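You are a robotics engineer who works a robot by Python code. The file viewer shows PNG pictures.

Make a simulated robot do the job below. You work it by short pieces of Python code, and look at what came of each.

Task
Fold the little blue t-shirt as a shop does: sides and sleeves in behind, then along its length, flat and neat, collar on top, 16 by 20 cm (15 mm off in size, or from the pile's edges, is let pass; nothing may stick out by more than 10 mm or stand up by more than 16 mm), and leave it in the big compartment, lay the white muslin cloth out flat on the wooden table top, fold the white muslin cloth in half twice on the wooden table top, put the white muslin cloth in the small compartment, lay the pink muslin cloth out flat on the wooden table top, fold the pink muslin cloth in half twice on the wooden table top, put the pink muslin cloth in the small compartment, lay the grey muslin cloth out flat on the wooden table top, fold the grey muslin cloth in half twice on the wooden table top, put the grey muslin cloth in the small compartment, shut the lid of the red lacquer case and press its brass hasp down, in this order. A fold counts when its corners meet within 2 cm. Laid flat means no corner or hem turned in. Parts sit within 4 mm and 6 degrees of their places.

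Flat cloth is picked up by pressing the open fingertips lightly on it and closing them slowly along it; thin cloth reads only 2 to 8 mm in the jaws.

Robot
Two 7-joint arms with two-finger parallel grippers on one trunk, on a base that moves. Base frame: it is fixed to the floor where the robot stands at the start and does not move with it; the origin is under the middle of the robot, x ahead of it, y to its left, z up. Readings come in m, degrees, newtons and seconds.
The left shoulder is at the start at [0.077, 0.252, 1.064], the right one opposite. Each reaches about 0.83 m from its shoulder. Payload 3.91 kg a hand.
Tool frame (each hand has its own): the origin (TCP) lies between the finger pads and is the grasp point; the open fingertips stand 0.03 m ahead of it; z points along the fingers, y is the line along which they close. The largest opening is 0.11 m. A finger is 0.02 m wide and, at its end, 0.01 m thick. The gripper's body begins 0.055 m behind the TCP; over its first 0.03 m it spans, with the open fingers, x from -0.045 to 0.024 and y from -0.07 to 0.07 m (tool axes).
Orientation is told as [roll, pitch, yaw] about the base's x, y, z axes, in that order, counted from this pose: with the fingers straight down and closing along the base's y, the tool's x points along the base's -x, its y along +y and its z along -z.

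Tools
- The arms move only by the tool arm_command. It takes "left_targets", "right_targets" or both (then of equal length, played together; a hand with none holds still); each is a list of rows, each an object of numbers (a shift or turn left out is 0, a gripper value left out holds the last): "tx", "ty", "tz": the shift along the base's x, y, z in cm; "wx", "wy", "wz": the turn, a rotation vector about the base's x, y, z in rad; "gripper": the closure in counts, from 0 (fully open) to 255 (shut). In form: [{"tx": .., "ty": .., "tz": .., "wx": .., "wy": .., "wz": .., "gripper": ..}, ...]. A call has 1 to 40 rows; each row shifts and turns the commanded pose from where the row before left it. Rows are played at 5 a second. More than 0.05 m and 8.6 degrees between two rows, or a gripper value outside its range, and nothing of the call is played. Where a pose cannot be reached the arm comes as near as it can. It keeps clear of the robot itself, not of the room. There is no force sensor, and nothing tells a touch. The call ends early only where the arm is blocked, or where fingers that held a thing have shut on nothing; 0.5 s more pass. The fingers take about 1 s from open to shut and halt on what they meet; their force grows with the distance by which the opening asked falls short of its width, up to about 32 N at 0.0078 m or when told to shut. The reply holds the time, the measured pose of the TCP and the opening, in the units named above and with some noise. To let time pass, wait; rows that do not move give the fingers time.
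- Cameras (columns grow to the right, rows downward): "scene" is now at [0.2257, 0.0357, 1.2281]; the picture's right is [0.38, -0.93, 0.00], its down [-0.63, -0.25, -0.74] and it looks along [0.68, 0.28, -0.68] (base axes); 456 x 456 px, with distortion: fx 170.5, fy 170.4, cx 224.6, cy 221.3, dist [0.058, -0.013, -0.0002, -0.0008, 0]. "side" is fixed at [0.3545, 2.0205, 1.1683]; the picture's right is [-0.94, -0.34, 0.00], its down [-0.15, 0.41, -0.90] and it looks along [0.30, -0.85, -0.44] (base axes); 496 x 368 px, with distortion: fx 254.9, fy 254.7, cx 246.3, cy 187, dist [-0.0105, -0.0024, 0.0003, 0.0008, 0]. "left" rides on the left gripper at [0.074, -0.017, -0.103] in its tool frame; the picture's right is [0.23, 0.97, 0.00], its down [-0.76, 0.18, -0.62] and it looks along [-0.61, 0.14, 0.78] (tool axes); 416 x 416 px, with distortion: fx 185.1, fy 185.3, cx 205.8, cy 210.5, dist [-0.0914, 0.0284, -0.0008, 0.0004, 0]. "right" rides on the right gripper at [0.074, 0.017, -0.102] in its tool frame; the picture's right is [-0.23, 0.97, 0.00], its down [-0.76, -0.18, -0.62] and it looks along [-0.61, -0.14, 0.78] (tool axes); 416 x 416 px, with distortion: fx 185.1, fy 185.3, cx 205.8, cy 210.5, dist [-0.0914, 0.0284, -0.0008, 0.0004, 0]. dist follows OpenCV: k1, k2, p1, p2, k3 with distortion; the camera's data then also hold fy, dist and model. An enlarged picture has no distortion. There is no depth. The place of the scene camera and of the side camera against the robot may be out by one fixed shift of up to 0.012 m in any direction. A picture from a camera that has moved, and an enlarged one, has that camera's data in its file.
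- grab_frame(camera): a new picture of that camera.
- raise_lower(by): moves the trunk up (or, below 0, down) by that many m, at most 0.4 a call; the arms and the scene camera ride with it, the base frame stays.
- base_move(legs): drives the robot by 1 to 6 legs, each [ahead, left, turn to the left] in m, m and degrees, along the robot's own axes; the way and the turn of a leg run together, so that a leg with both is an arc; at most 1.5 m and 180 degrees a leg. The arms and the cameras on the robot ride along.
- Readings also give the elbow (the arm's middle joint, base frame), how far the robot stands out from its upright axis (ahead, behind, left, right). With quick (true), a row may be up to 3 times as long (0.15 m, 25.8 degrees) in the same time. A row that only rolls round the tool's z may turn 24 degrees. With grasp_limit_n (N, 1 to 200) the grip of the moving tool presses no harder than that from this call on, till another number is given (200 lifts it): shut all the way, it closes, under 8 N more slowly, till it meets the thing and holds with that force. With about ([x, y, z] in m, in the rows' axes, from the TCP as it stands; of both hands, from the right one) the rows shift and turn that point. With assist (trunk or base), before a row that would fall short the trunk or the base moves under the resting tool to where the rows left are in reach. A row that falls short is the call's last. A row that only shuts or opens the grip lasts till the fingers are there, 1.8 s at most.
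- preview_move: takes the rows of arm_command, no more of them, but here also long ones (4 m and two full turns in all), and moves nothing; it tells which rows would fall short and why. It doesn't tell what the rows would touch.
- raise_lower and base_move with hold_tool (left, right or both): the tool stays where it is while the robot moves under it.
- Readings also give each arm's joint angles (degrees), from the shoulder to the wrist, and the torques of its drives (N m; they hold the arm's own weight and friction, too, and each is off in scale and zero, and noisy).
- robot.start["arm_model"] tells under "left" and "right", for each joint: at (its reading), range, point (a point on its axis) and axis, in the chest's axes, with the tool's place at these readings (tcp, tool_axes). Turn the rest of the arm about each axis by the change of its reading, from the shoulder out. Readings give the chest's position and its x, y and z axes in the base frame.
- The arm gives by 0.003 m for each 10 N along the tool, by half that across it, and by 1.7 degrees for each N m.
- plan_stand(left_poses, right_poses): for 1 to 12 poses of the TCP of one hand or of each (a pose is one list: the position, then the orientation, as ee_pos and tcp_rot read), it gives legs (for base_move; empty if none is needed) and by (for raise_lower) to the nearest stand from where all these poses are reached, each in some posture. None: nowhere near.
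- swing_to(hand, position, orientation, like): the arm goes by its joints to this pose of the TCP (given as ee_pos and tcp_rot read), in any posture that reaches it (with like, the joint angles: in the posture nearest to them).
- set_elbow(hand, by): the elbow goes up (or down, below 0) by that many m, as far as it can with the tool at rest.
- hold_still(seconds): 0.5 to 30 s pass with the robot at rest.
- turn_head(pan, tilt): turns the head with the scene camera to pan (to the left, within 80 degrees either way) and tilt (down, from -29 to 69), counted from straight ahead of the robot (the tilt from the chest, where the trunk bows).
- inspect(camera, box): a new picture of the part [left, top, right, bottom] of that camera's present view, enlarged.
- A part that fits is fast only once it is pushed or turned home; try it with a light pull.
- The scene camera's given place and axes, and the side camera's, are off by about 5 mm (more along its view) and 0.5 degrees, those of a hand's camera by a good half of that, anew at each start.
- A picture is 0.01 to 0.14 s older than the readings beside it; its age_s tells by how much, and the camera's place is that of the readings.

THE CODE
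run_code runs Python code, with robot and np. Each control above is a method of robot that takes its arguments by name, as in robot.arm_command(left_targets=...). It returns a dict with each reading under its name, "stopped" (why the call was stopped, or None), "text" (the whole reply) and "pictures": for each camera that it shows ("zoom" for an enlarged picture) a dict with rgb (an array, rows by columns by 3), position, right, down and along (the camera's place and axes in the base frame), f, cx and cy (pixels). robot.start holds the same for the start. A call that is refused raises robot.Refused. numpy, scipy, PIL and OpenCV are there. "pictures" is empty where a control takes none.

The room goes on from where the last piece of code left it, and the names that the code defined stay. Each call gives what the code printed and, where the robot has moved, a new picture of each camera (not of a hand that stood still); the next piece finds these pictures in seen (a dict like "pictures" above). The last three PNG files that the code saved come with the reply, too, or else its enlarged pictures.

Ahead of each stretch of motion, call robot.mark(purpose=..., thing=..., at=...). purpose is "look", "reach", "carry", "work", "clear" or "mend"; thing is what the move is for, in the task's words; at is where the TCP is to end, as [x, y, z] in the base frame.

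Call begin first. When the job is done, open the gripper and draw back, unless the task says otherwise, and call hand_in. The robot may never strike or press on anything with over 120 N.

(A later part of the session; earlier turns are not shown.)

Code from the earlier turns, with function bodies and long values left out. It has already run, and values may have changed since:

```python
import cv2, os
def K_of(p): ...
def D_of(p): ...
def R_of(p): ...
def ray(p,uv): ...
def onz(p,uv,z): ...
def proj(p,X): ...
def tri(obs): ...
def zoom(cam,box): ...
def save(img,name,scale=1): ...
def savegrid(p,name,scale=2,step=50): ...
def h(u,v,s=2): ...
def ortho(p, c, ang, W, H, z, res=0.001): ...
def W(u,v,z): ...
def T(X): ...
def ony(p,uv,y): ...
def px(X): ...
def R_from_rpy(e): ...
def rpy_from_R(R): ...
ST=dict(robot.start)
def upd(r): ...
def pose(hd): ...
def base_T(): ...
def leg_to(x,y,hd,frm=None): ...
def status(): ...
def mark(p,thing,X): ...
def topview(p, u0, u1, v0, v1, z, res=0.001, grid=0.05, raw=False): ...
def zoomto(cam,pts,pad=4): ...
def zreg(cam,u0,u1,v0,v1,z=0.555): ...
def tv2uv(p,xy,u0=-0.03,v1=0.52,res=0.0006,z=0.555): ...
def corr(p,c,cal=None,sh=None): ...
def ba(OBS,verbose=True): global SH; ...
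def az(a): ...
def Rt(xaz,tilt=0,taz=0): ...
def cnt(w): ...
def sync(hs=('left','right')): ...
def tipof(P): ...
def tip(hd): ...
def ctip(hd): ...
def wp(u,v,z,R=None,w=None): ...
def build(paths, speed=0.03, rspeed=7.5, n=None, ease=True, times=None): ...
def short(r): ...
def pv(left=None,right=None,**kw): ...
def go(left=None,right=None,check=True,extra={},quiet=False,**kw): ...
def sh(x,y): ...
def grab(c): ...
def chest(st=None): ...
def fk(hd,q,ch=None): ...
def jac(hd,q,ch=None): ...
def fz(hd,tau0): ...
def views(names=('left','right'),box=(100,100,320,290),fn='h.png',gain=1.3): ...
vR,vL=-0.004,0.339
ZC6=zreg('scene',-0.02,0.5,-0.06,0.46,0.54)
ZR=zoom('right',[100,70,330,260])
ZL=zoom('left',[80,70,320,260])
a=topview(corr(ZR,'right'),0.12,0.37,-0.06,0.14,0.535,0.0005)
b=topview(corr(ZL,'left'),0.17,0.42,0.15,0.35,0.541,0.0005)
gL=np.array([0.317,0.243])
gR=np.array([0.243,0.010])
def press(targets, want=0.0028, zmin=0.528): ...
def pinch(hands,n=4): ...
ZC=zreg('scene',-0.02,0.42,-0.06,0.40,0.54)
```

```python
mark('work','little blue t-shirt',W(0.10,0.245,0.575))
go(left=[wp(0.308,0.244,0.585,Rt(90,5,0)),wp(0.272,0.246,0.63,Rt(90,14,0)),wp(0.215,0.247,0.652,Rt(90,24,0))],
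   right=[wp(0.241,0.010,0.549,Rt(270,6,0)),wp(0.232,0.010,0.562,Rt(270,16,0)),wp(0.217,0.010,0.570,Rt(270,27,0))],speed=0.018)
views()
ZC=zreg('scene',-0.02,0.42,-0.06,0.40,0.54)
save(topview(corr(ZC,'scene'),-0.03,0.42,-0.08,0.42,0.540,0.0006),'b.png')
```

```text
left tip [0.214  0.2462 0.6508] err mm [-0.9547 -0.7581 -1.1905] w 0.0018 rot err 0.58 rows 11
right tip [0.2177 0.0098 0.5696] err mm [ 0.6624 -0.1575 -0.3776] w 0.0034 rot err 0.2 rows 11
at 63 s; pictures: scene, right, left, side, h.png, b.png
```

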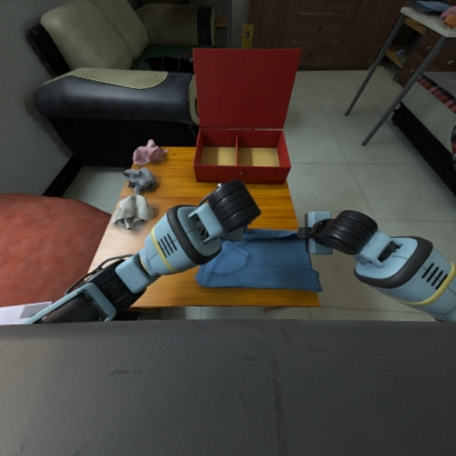

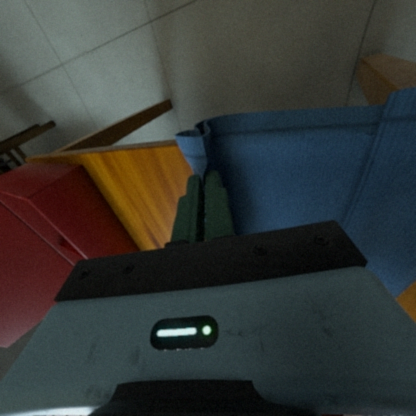

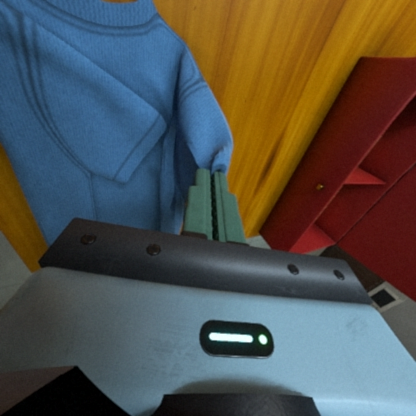

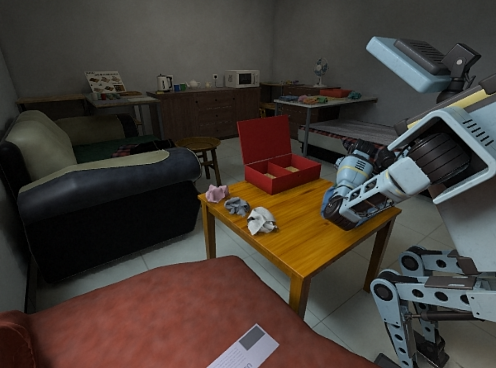

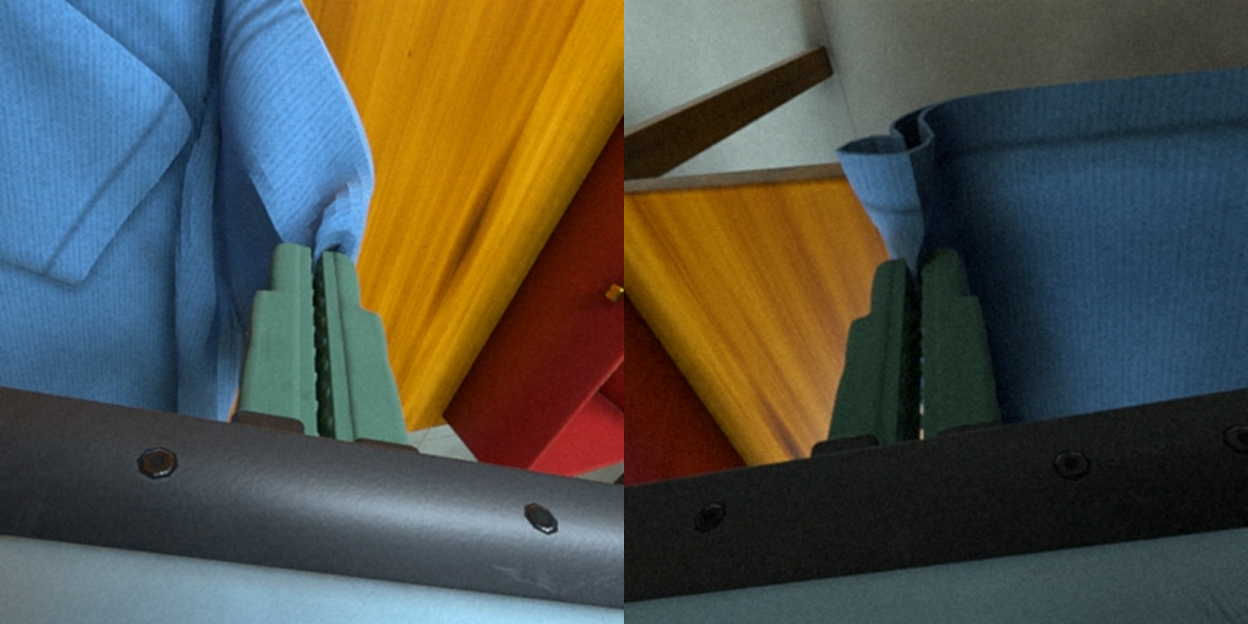

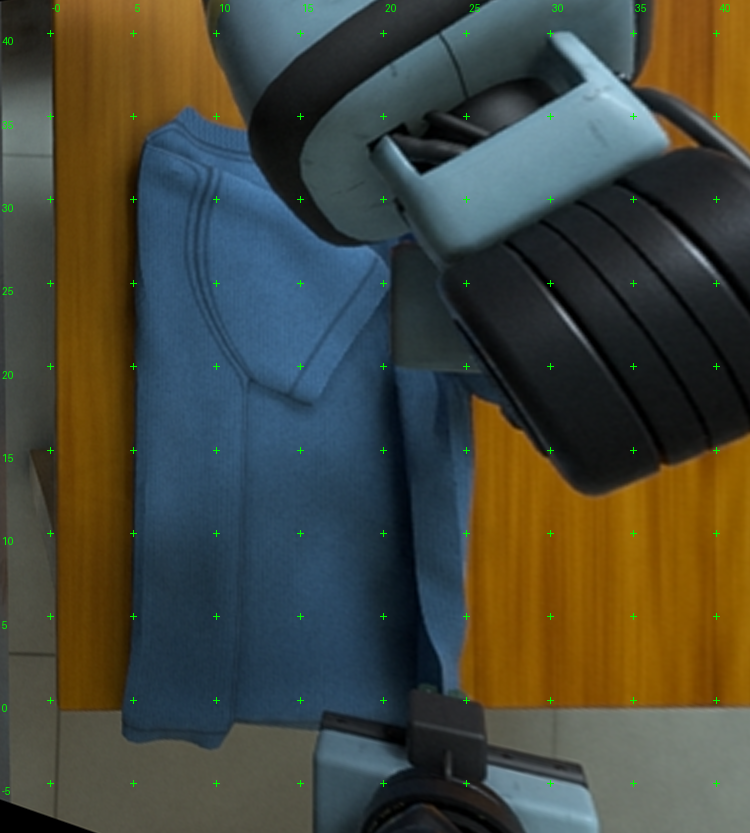

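```python
go(left=[wp(0.165,0.246,0.633,Rt(90,32,0)),wp(0.128,0.246,0.597,Rt(90,39,0)),wp(0.112,0.246,0.566,Rt(90,44,0))],
   right=[wp(0.203,0.010,0.568,Rt(270,35,0)),wp(0.193,0.010,0.561,Rt(270,41,0)),wp(0.188,0.010,0.552,Rt(270,45,0))],speed=0.018)
views()
ZC=zreg('scene',-0.02,0.42,-0.06,0.40,0.54)
save(topview(corr(ZC,'scene'),-0.03,0.42,-0.08,0.42,0.540,0.0006),'b.png')
save(zreg('side',0,0.3,-0.03,0.38,0.54)['rgb'],'a.png',2)
```

```text
left tip [0.1118 0.2453 0.5653] err mm [-0.2013 -0.7094 -0.6525] w 0.0018 rot err 0.41 rows 10
right tip [0.1881 0.01   0.551 ] err mm [ 0.0699  0.0227 -1.024 ] w 0.0034 rot err 0.32 rows 10
at 65 s; pictures: scene, right, left, side, h.png, b.png, a.png
```

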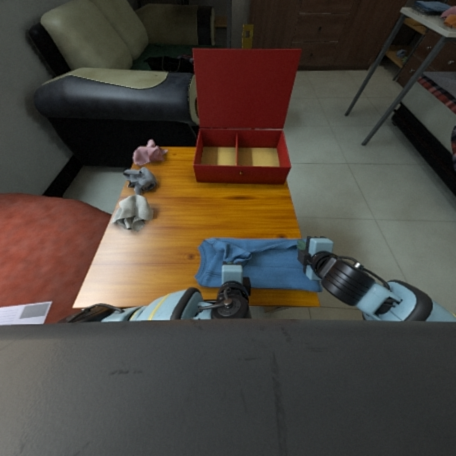

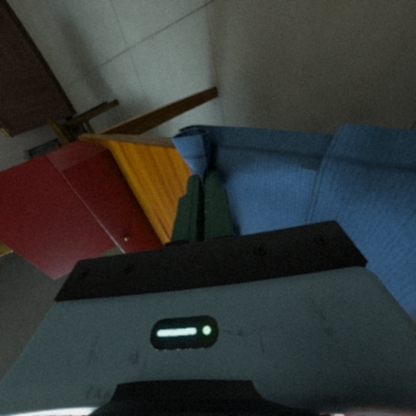

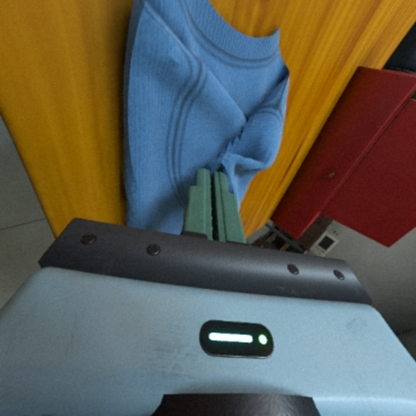

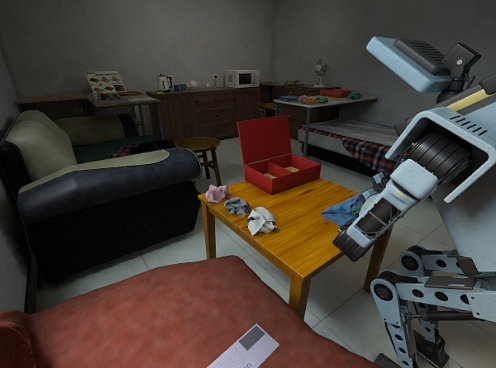

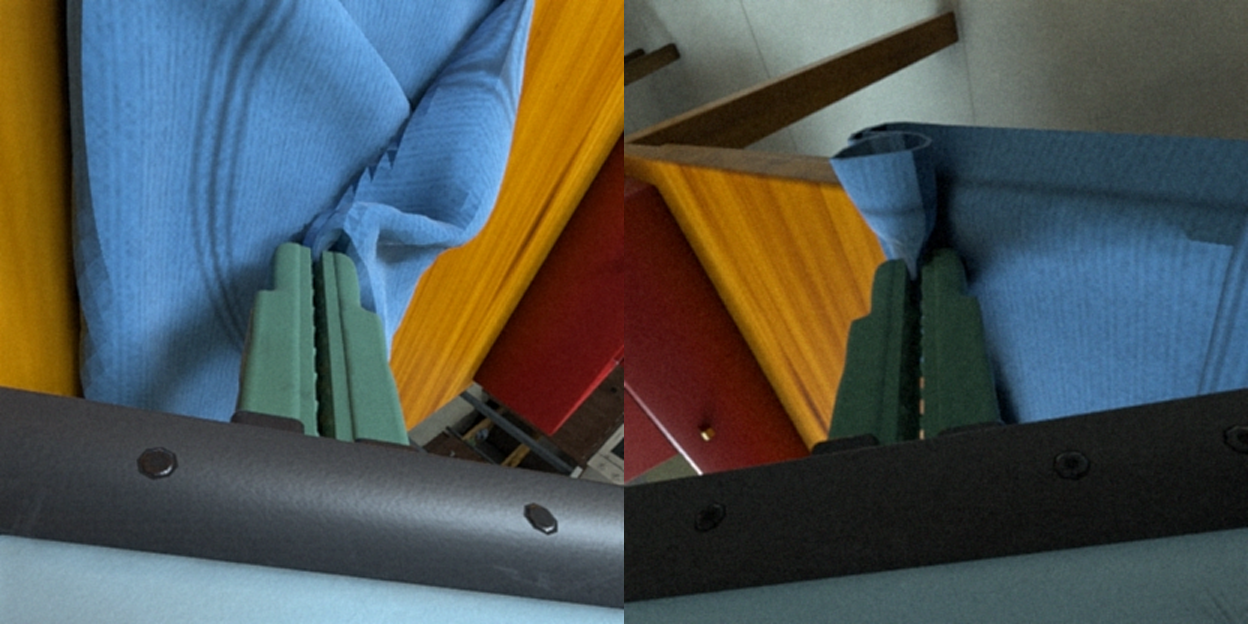

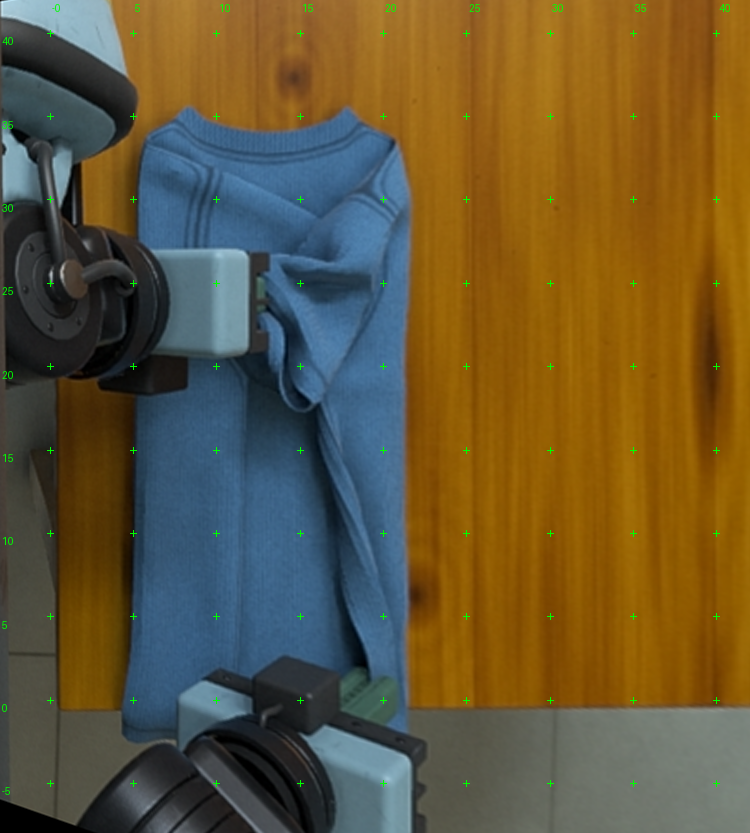

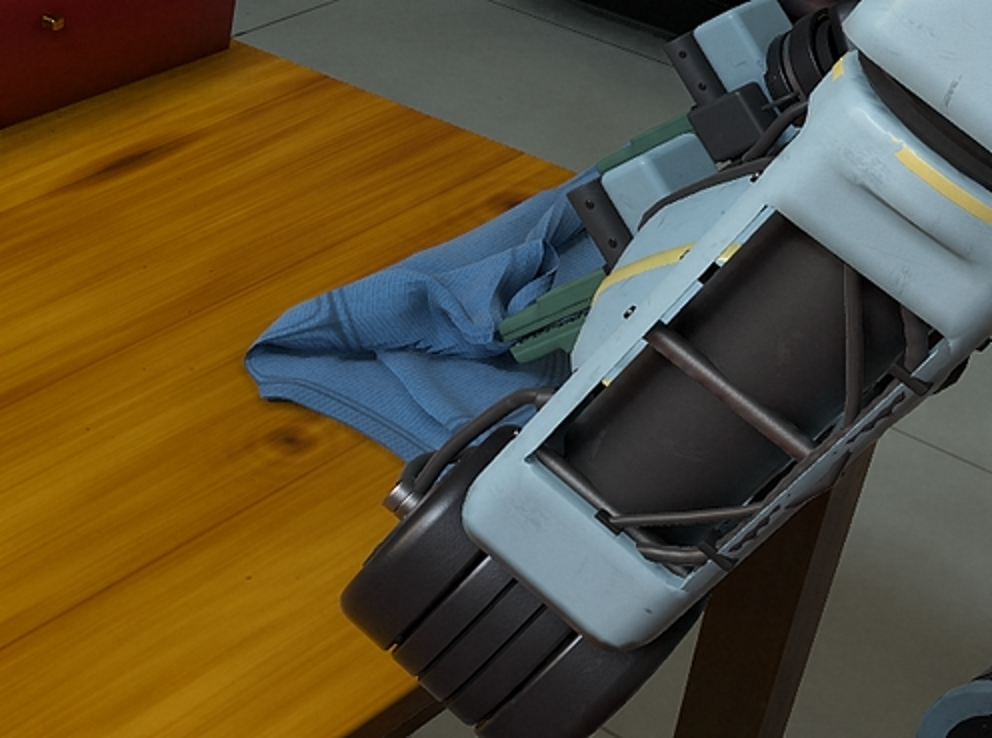

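```python
mark('clear','little blue t-shirt',W(0.09,0.245,0.59))
go(left=[wp(0.110,0.247,0.560)],right=[wp(0.186,0.010,0.551)],n=1)
go(left=[wp(0.119,0.247,0.570,None,0.032)],right=[wp(0.195,0.010,0.561,None,0.032)],n=3,ease=False)
views()
ZC=zreg('scene',-0.02,0.3,-0.06,0.40,0.54)
save(topview(corr(ZC,'scene'),-0.03,0.32,-0.08,0.42,0.540,0.0006),'b.png')
save(zreg('side',0,0.3,-0.03,0.38,0.54)['rgb'],'a.png',2)
```

```text
left tip [0.1102 0.2468 0.5592] err mm [ 0.2057 -0.1741 -0.7885] w 0.0018 rot err 0.54 rows 1
right tip [0.1863 0.01   0.5501] err mm [ 0.2674  0.0166 -0.924 ] w 0.0034 rot err 0.3 rows 1
left tip [0.1181 0.2468 0.5692] err mm [-0.871  -0.1726 -0.8246] w 0.0317 rot err 0.6 rows 3
right tip [0.1948 0.01   0.5597] err mm [-0.2356 -0.0186 -1.2871] w 0.0322 rot err 0.2 rows 3
at 67 s; pictures: scene, right, left, side, h.png, b.png, a.png
```

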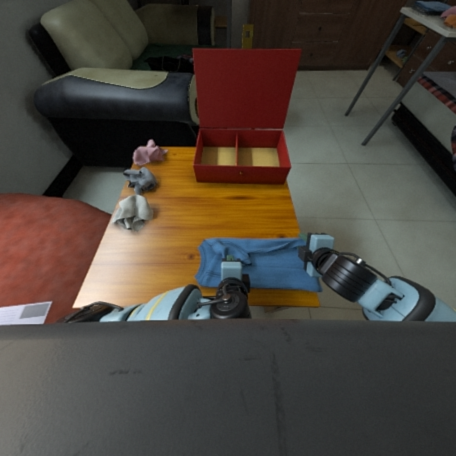

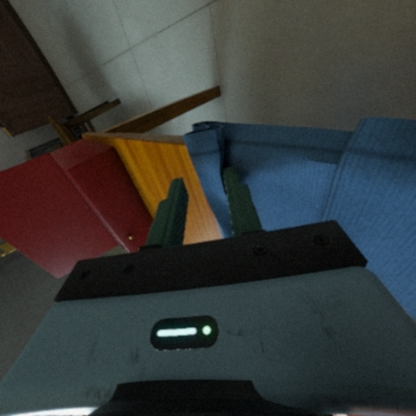

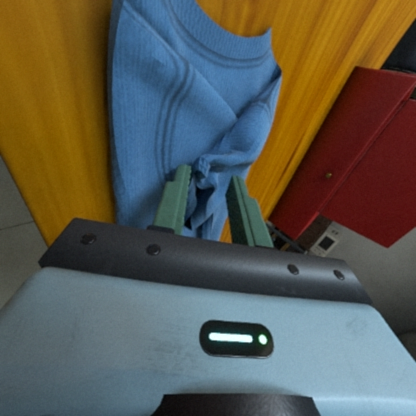

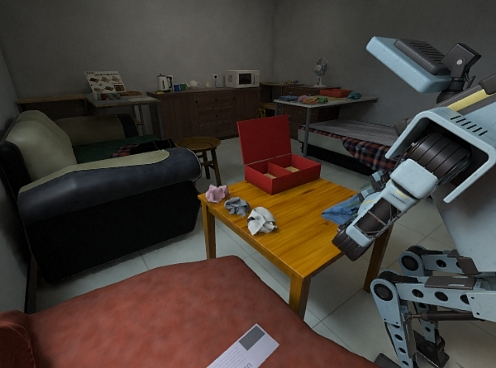

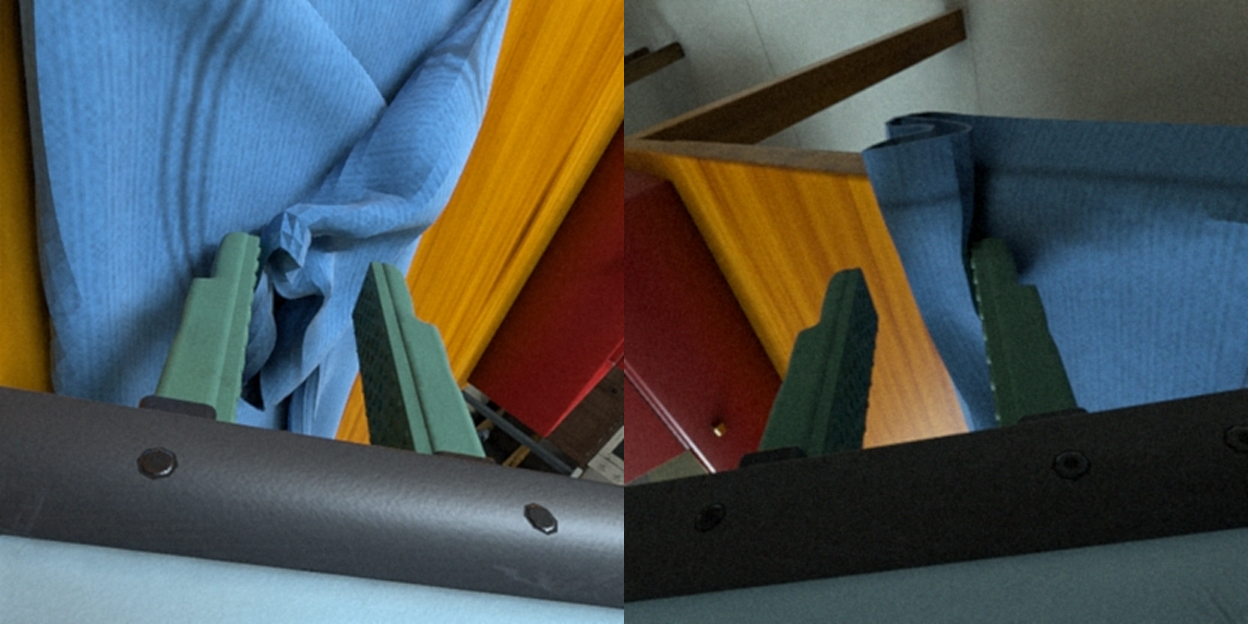

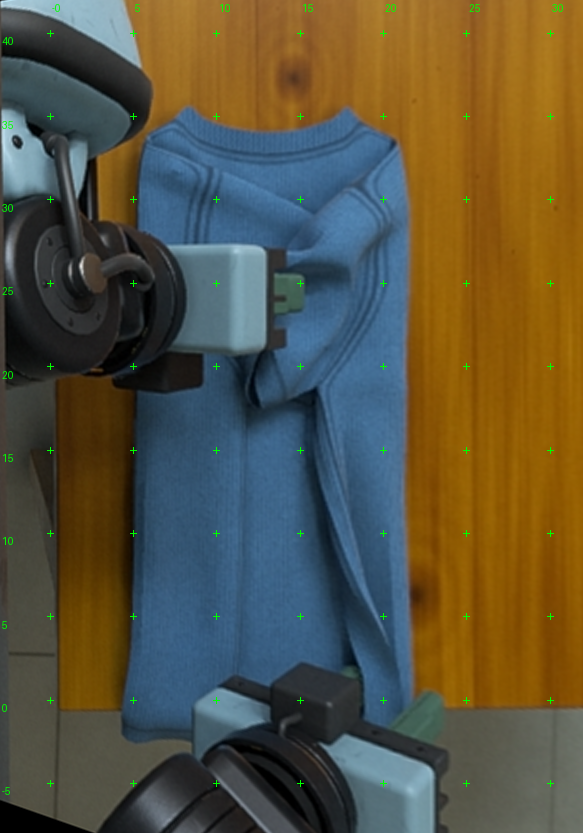

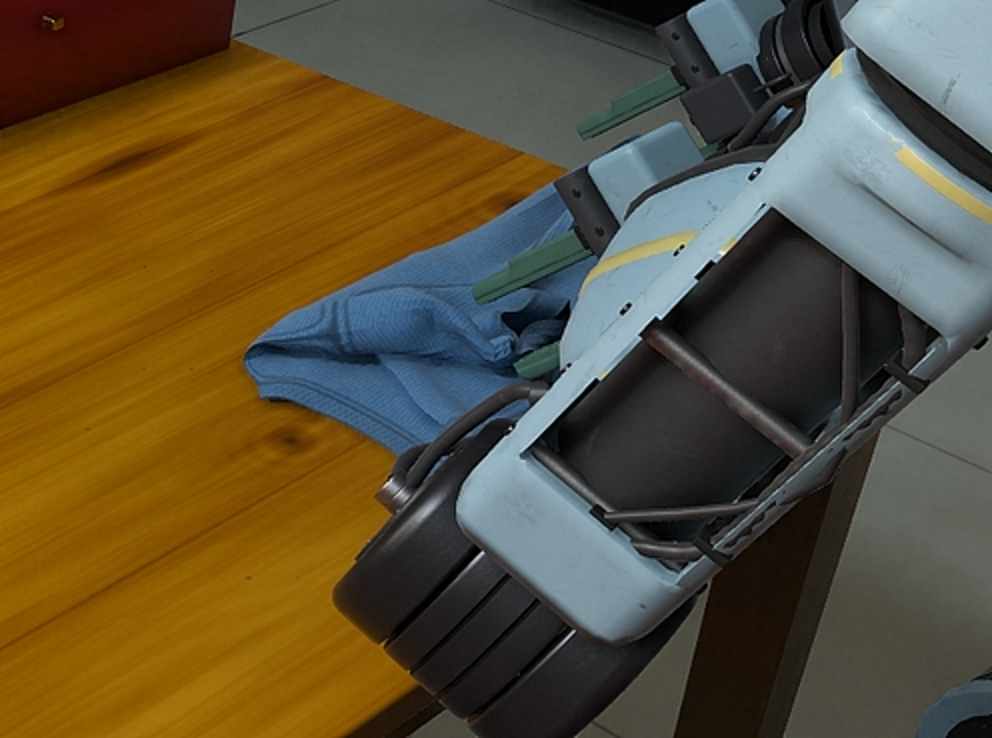

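```python
views(box=(160,100,260,230),gain=1.6)
save(np.clip(zoomto('side',[W(0.09,0.2,0.54),W(0.22,0.36,0.54),W(0.2,0.15,0.58),W(0.1,0.3,0.58)])['rgb']*1.5,0,255),'a.png',2)
save(np.clip(zreg('scene',0.1,0.25,-0.03,0.2)['rgb']*1.3,0,255),'b.png',2)
```

```text
at 67 s; pictures: h.png, a.png, b.png
```

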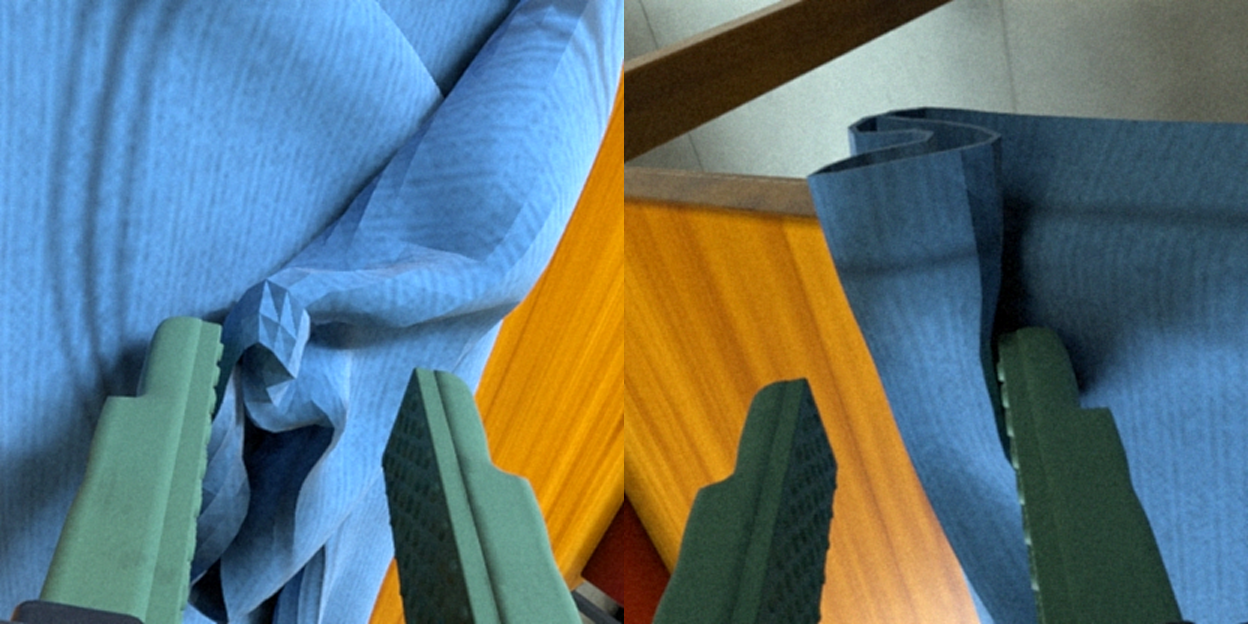

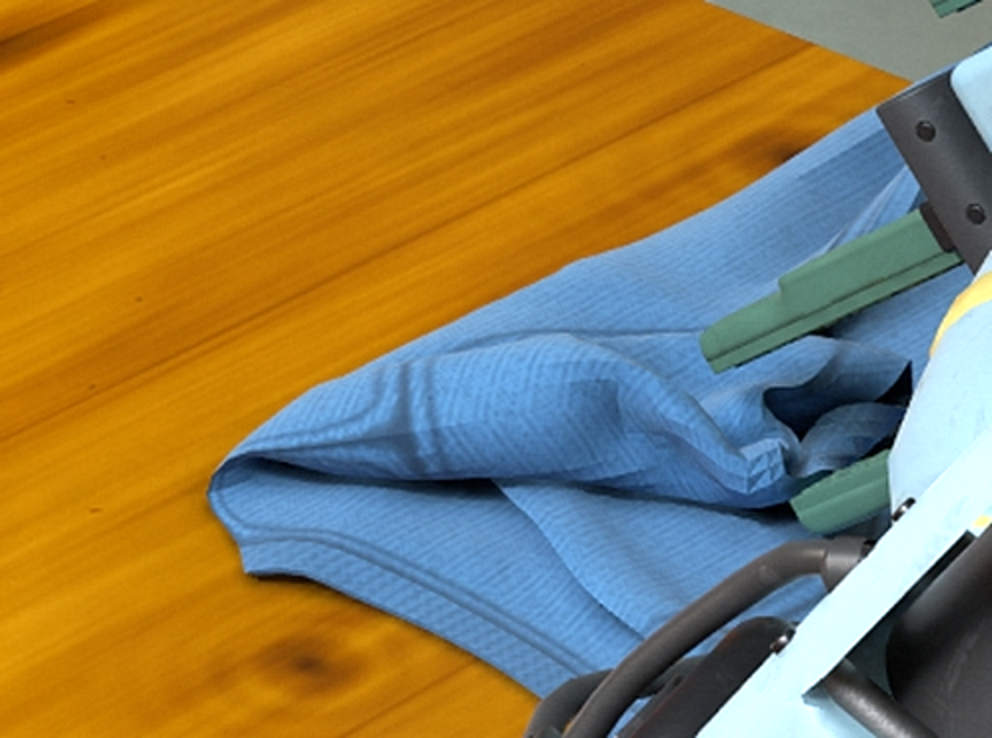

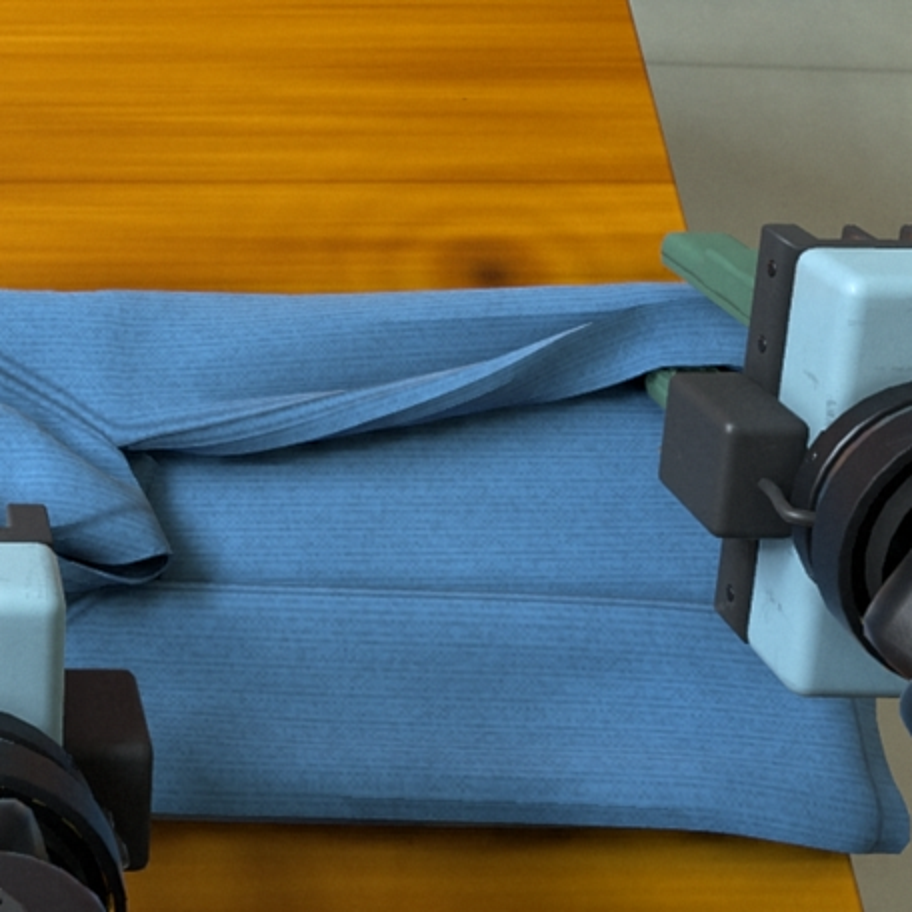

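```python
go(left=[wp(0.09,0.247,0.572),wp(0.075,0.247,0.595)],right=[wp(0.165,0.010,0.563),wp(0.15,0.012,0.585)],speed=0.016)
def look(u0,u1,v0,v1,z=0.542,res=0.0005,side=True,gain=1.15):
    ZC=zreg('scene',u0,u1,v0,v1,z)
    save(np.clip(topview(corr(ZC,'scene'),u0,u1,v0,v1,z,res)*gain,0,255),'b.png')
    if side: save(np.clip(zreg('side',u0,u1,v0,v1,z)['rgb']*1.4,0,255),'a.png',2)
    return ZC
views(box=(120,70,300,250),gain=1.4); look(0,0.28,-0.05,0.39);
```

```text
left tip [0.0745 0.2468 0.5941] err mm [-0.4663 -0.2142 -0.8887] w 0.0317 rot err 0.52 rows 6
right tip [0.1498 0.0116 0.5837] err mm [-0.1644 -0.4276 -1.2501] w 0.0322 rot err 0.24 rows 6
at 69 s; pictures: scene, right, left, side, h.png, b.png, a.png
```

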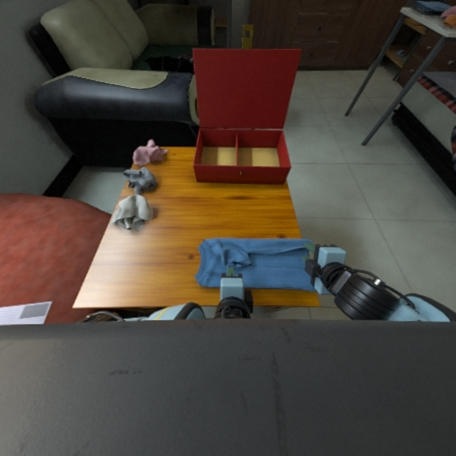

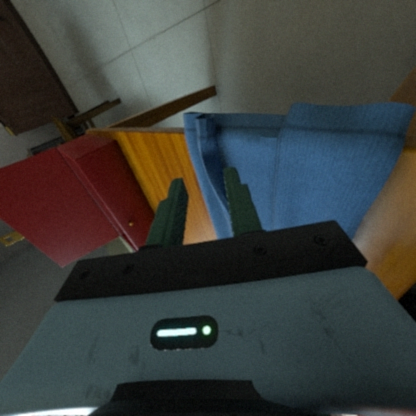

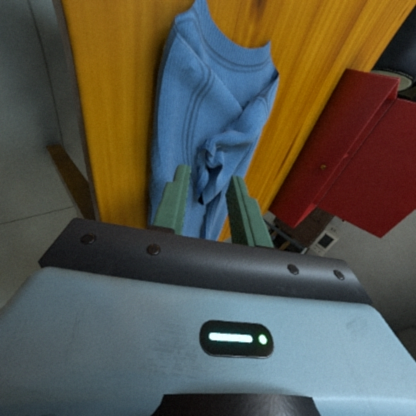

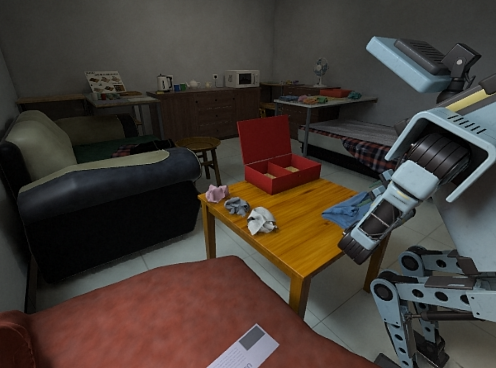

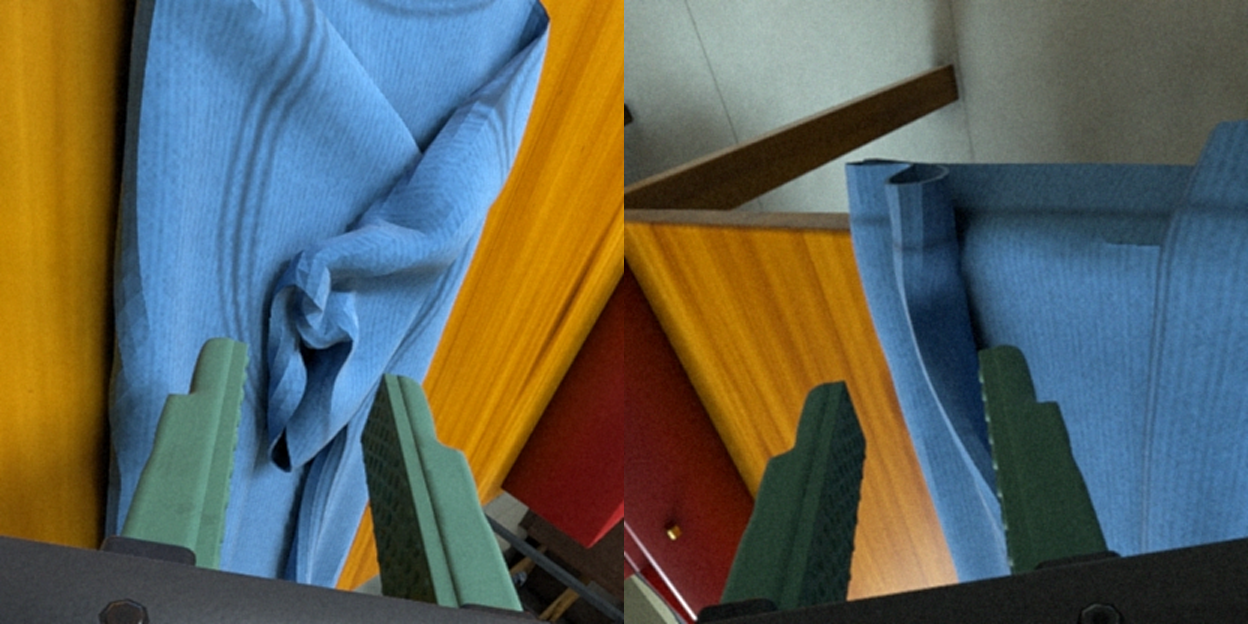

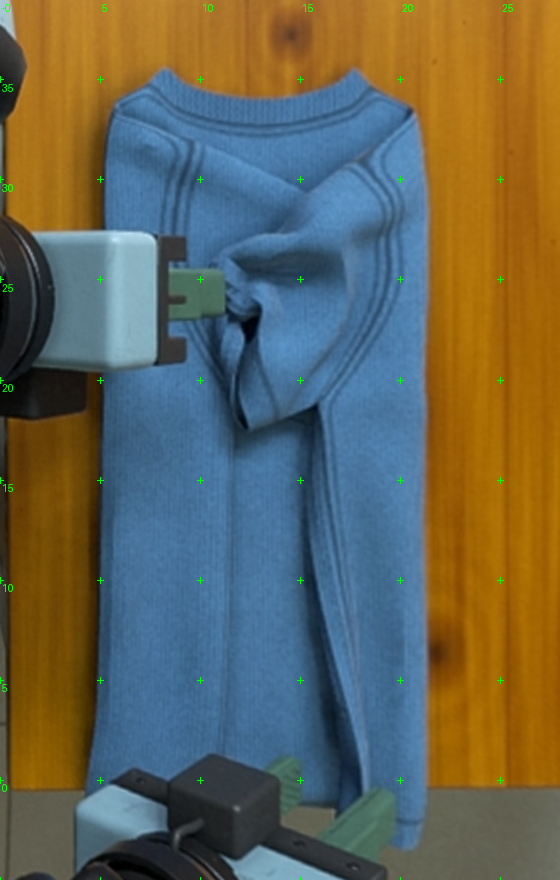

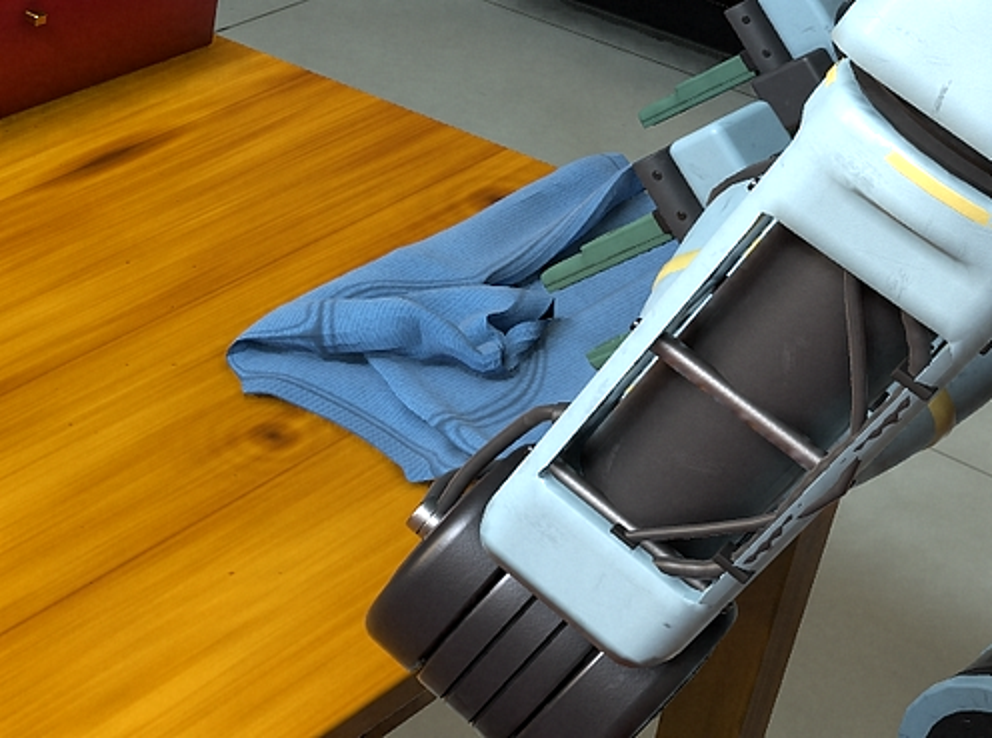

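```python
ZZ={}
def views(names=('left','right'),box=(100,100,320,290),fn='h.png',gain=1.3):
    ims=[]
    for c in names:
        z=zoom(c,box); ZZ[c]=corr(z,c); ims.append(cv2.resize(np.clip(z['rgb']*gain,0,255).astype(np.uint8),None,fx=1.5,fy=1.5,interpolation=cv2.INTER_CUBIC))
    save(np.hstack(ims),fn)
def look(u0,u1,v0,v1,z=0.542,res=0.0005,side=True,gain=1.15):
    ZC=corr(zreg('scene',u0,u1,v0,v1,z),'scene'); ZZ['scene']=ZC; ZZ['tv']=(u0,v1,res,z)
    save(np.clip(topview(ZC,u0,u1,v0,v1,z,res)*gain,0,255),'b.png')
    if side:
        zs=zreg('side',u0,u1,v0,v1,z); ZZ['side']=corr(zs,'side'); save(np.clip(zs['rgb']*1.4,0,255),'a.png',2)
def oH(c,x,y,second=False):   # pixel in h.png
    return (ZZ[c],h(x-(624 if second else 0),y,1.5))
def oS(x,y): return (ZZ['side'],h(x,y,2))
def oT(x,y):
    u0,v1,res,z=ZZ['tv']; return (ZZ['scene'],proj(ZZ['scene'],W(u0+x*res,v1-y*res,z)))
def t3(*o):
    X,e=tri(list(o)); return T(X),np.round(e*1000,1)
views(box=(120,70,300,250),gain=1.4); look(0,0.28,-0.05,0.39)
print('bunch',t3(oH('left',312,275),oS(490,352)))
print('lower corner',t3(oH('left',287,470),oS(553,303),oT(245,430)))
print('front edge top',t3(oH('left',355,343),oS(490,318),oT(260,312)))
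print('fold/shoulder',t3(oH('left',545,10),oS(230,345),oT(413,110)))
print('seam hem end',t3(oH('right',888,183,True),oS(640,160)))
os.remove('a.png'); os.remove('b.png'); os.remove('h.png')
```

```text
bunch (array([0.1047, 0.2616, 0.561 ]), array([2.4, 2.4]))
lower corner (array([0.1199, 0.1784, 0.555 ]), array([2.1, 0.3, 2. ]))
front edge top (array([0.1227, 0.2375, 0.5663]), array([3.2, 0.8, 2.5]))
fold/shoulder (array([0.2055, 0.3364, 0.5447]), array([2.2, 1.2, 1.8]))
seam hem end (array([ 0.1847, -0.0272,  0.5491]), array([2., 2.]))
at 69 s; pictures: 150_zoom.png, 152_zoom.png, 154_zoom.png
```

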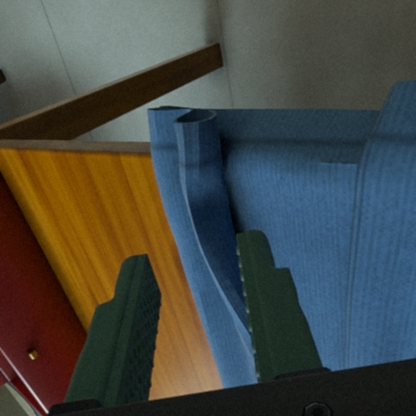

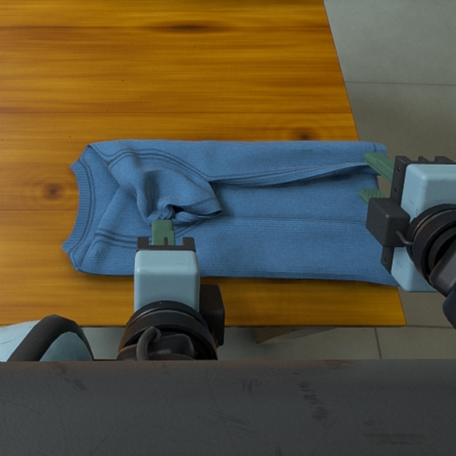

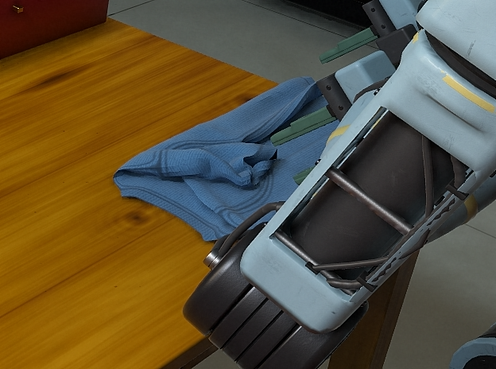

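```python
mark('mend','little blue t-shirt',W(0.06,0.255,0.582))
RLs=Rt(90,15,0); RRs=Rt(270,15,0)
go(left=[wp(0.14,0.249,0.595,Rt(90,25,0),0.008),wp(0.165,0.249,0.572,RLs,0.0),wp(0.158,0.249,0.555),wp(0.11,0.252,0.553),wp(0.066,0.255,0.552),wp(0.055,0.256,0.59)],
   right=[wp(0.19,0.006,0.58,Rt(270,25,0),0.008),wp(0.208,0.005,0.562,RRs,0.0),wp(0.203,0.005,0.547),wp(0.17,0.005,0.544),wp(0.135,0.005,0.542),wp(0.125,0.005,0.58)],speed=0.014)
views(box=(120,70,300,250),gain=1.4); look(0,0.28,-0.05,0.39)
```

```text
left tip [0.0542 0.2548 0.5893] err mm [-0.7781 -1.181  -0.6777] w 0.0 rot err 0.22 rows 20
right tip [0.1249 0.0042 0.5789] err mm [-0.092  -0.8392 -1.1043] w 0.0 rot err 0.37 rows 20
at 73 s; pictures: scene, right, left, side, h.png, b.png, a.png
```

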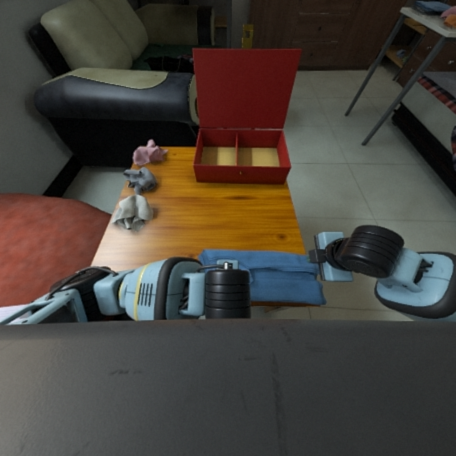

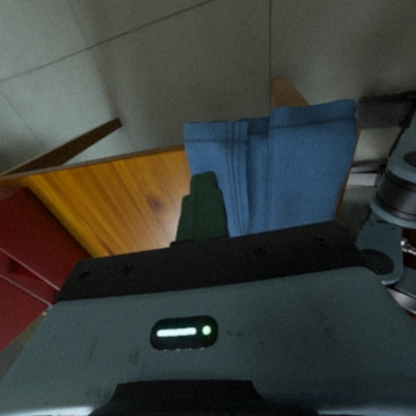

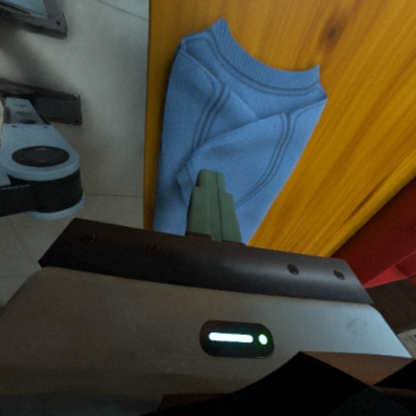

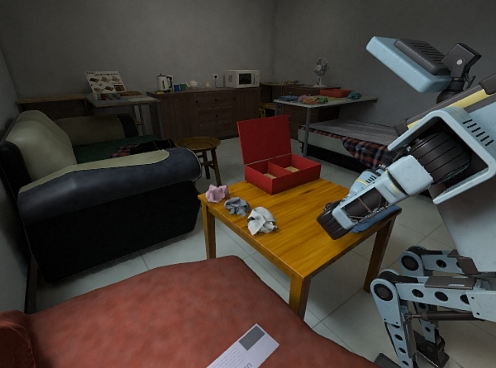

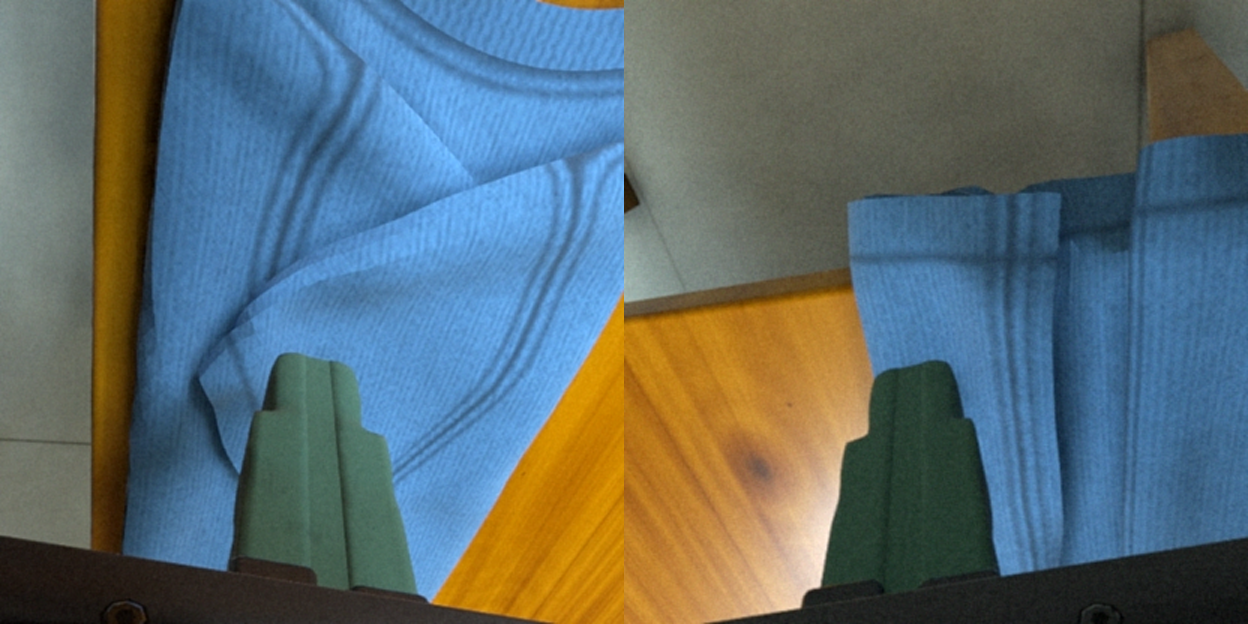

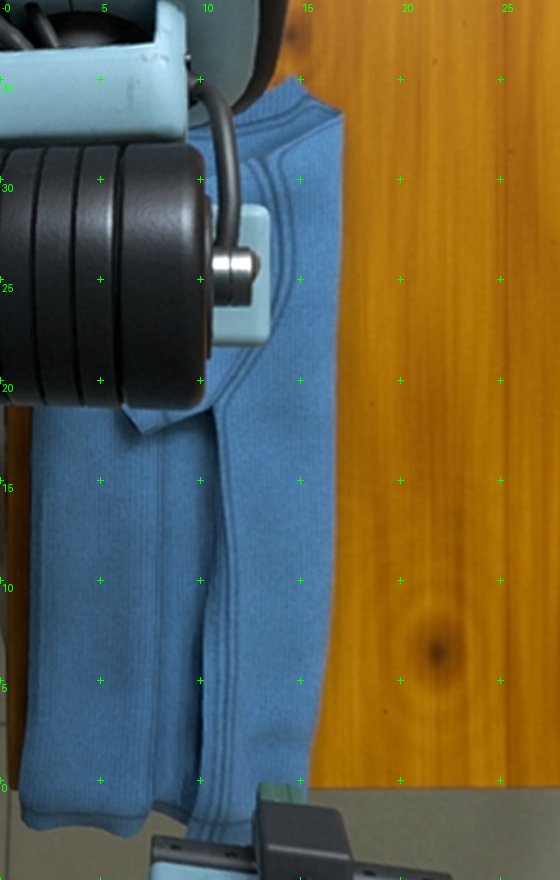

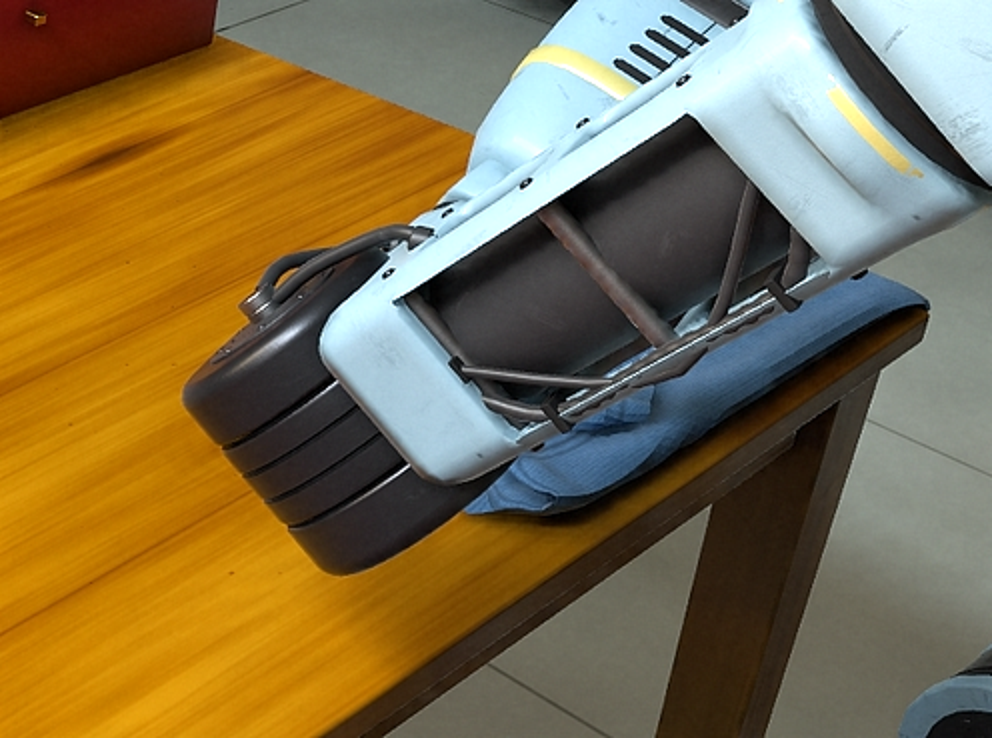

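```python
mark('mend','little blue t-shirt',W(0.09,0.02,0.60))
go(left=[wp(0.06,0.33,0.65,Rt(110,10,0),0.03),wp(0.09,0.42,0.69,Rt(120,10,0),0.05)],right=[wp(0.11,0.012,0.582,Rt(270,8,0),0.03),wp(0.09,0.018,0.578,Rt(270),0.058)],speed=0.035)
views(('right',),box=(100,60,380,270),gain=1.4); look(-0.02,0.25,-0.05,0.39)
```

```text
left tip [0.0894 0.4201 0.6897] err mm [-0.5952  0.0806 -0.3464] w 0.0512 rot err 0.33 rows 8
right tip [0.0901 0.0178 0.5778] err mm [ 0.1103 -0.1536 -0.1987] w 0.0582 rot err 0.55 rows 8
at 75 s; pictures: scene, right, left, side, h.png, b.png, a.png
```

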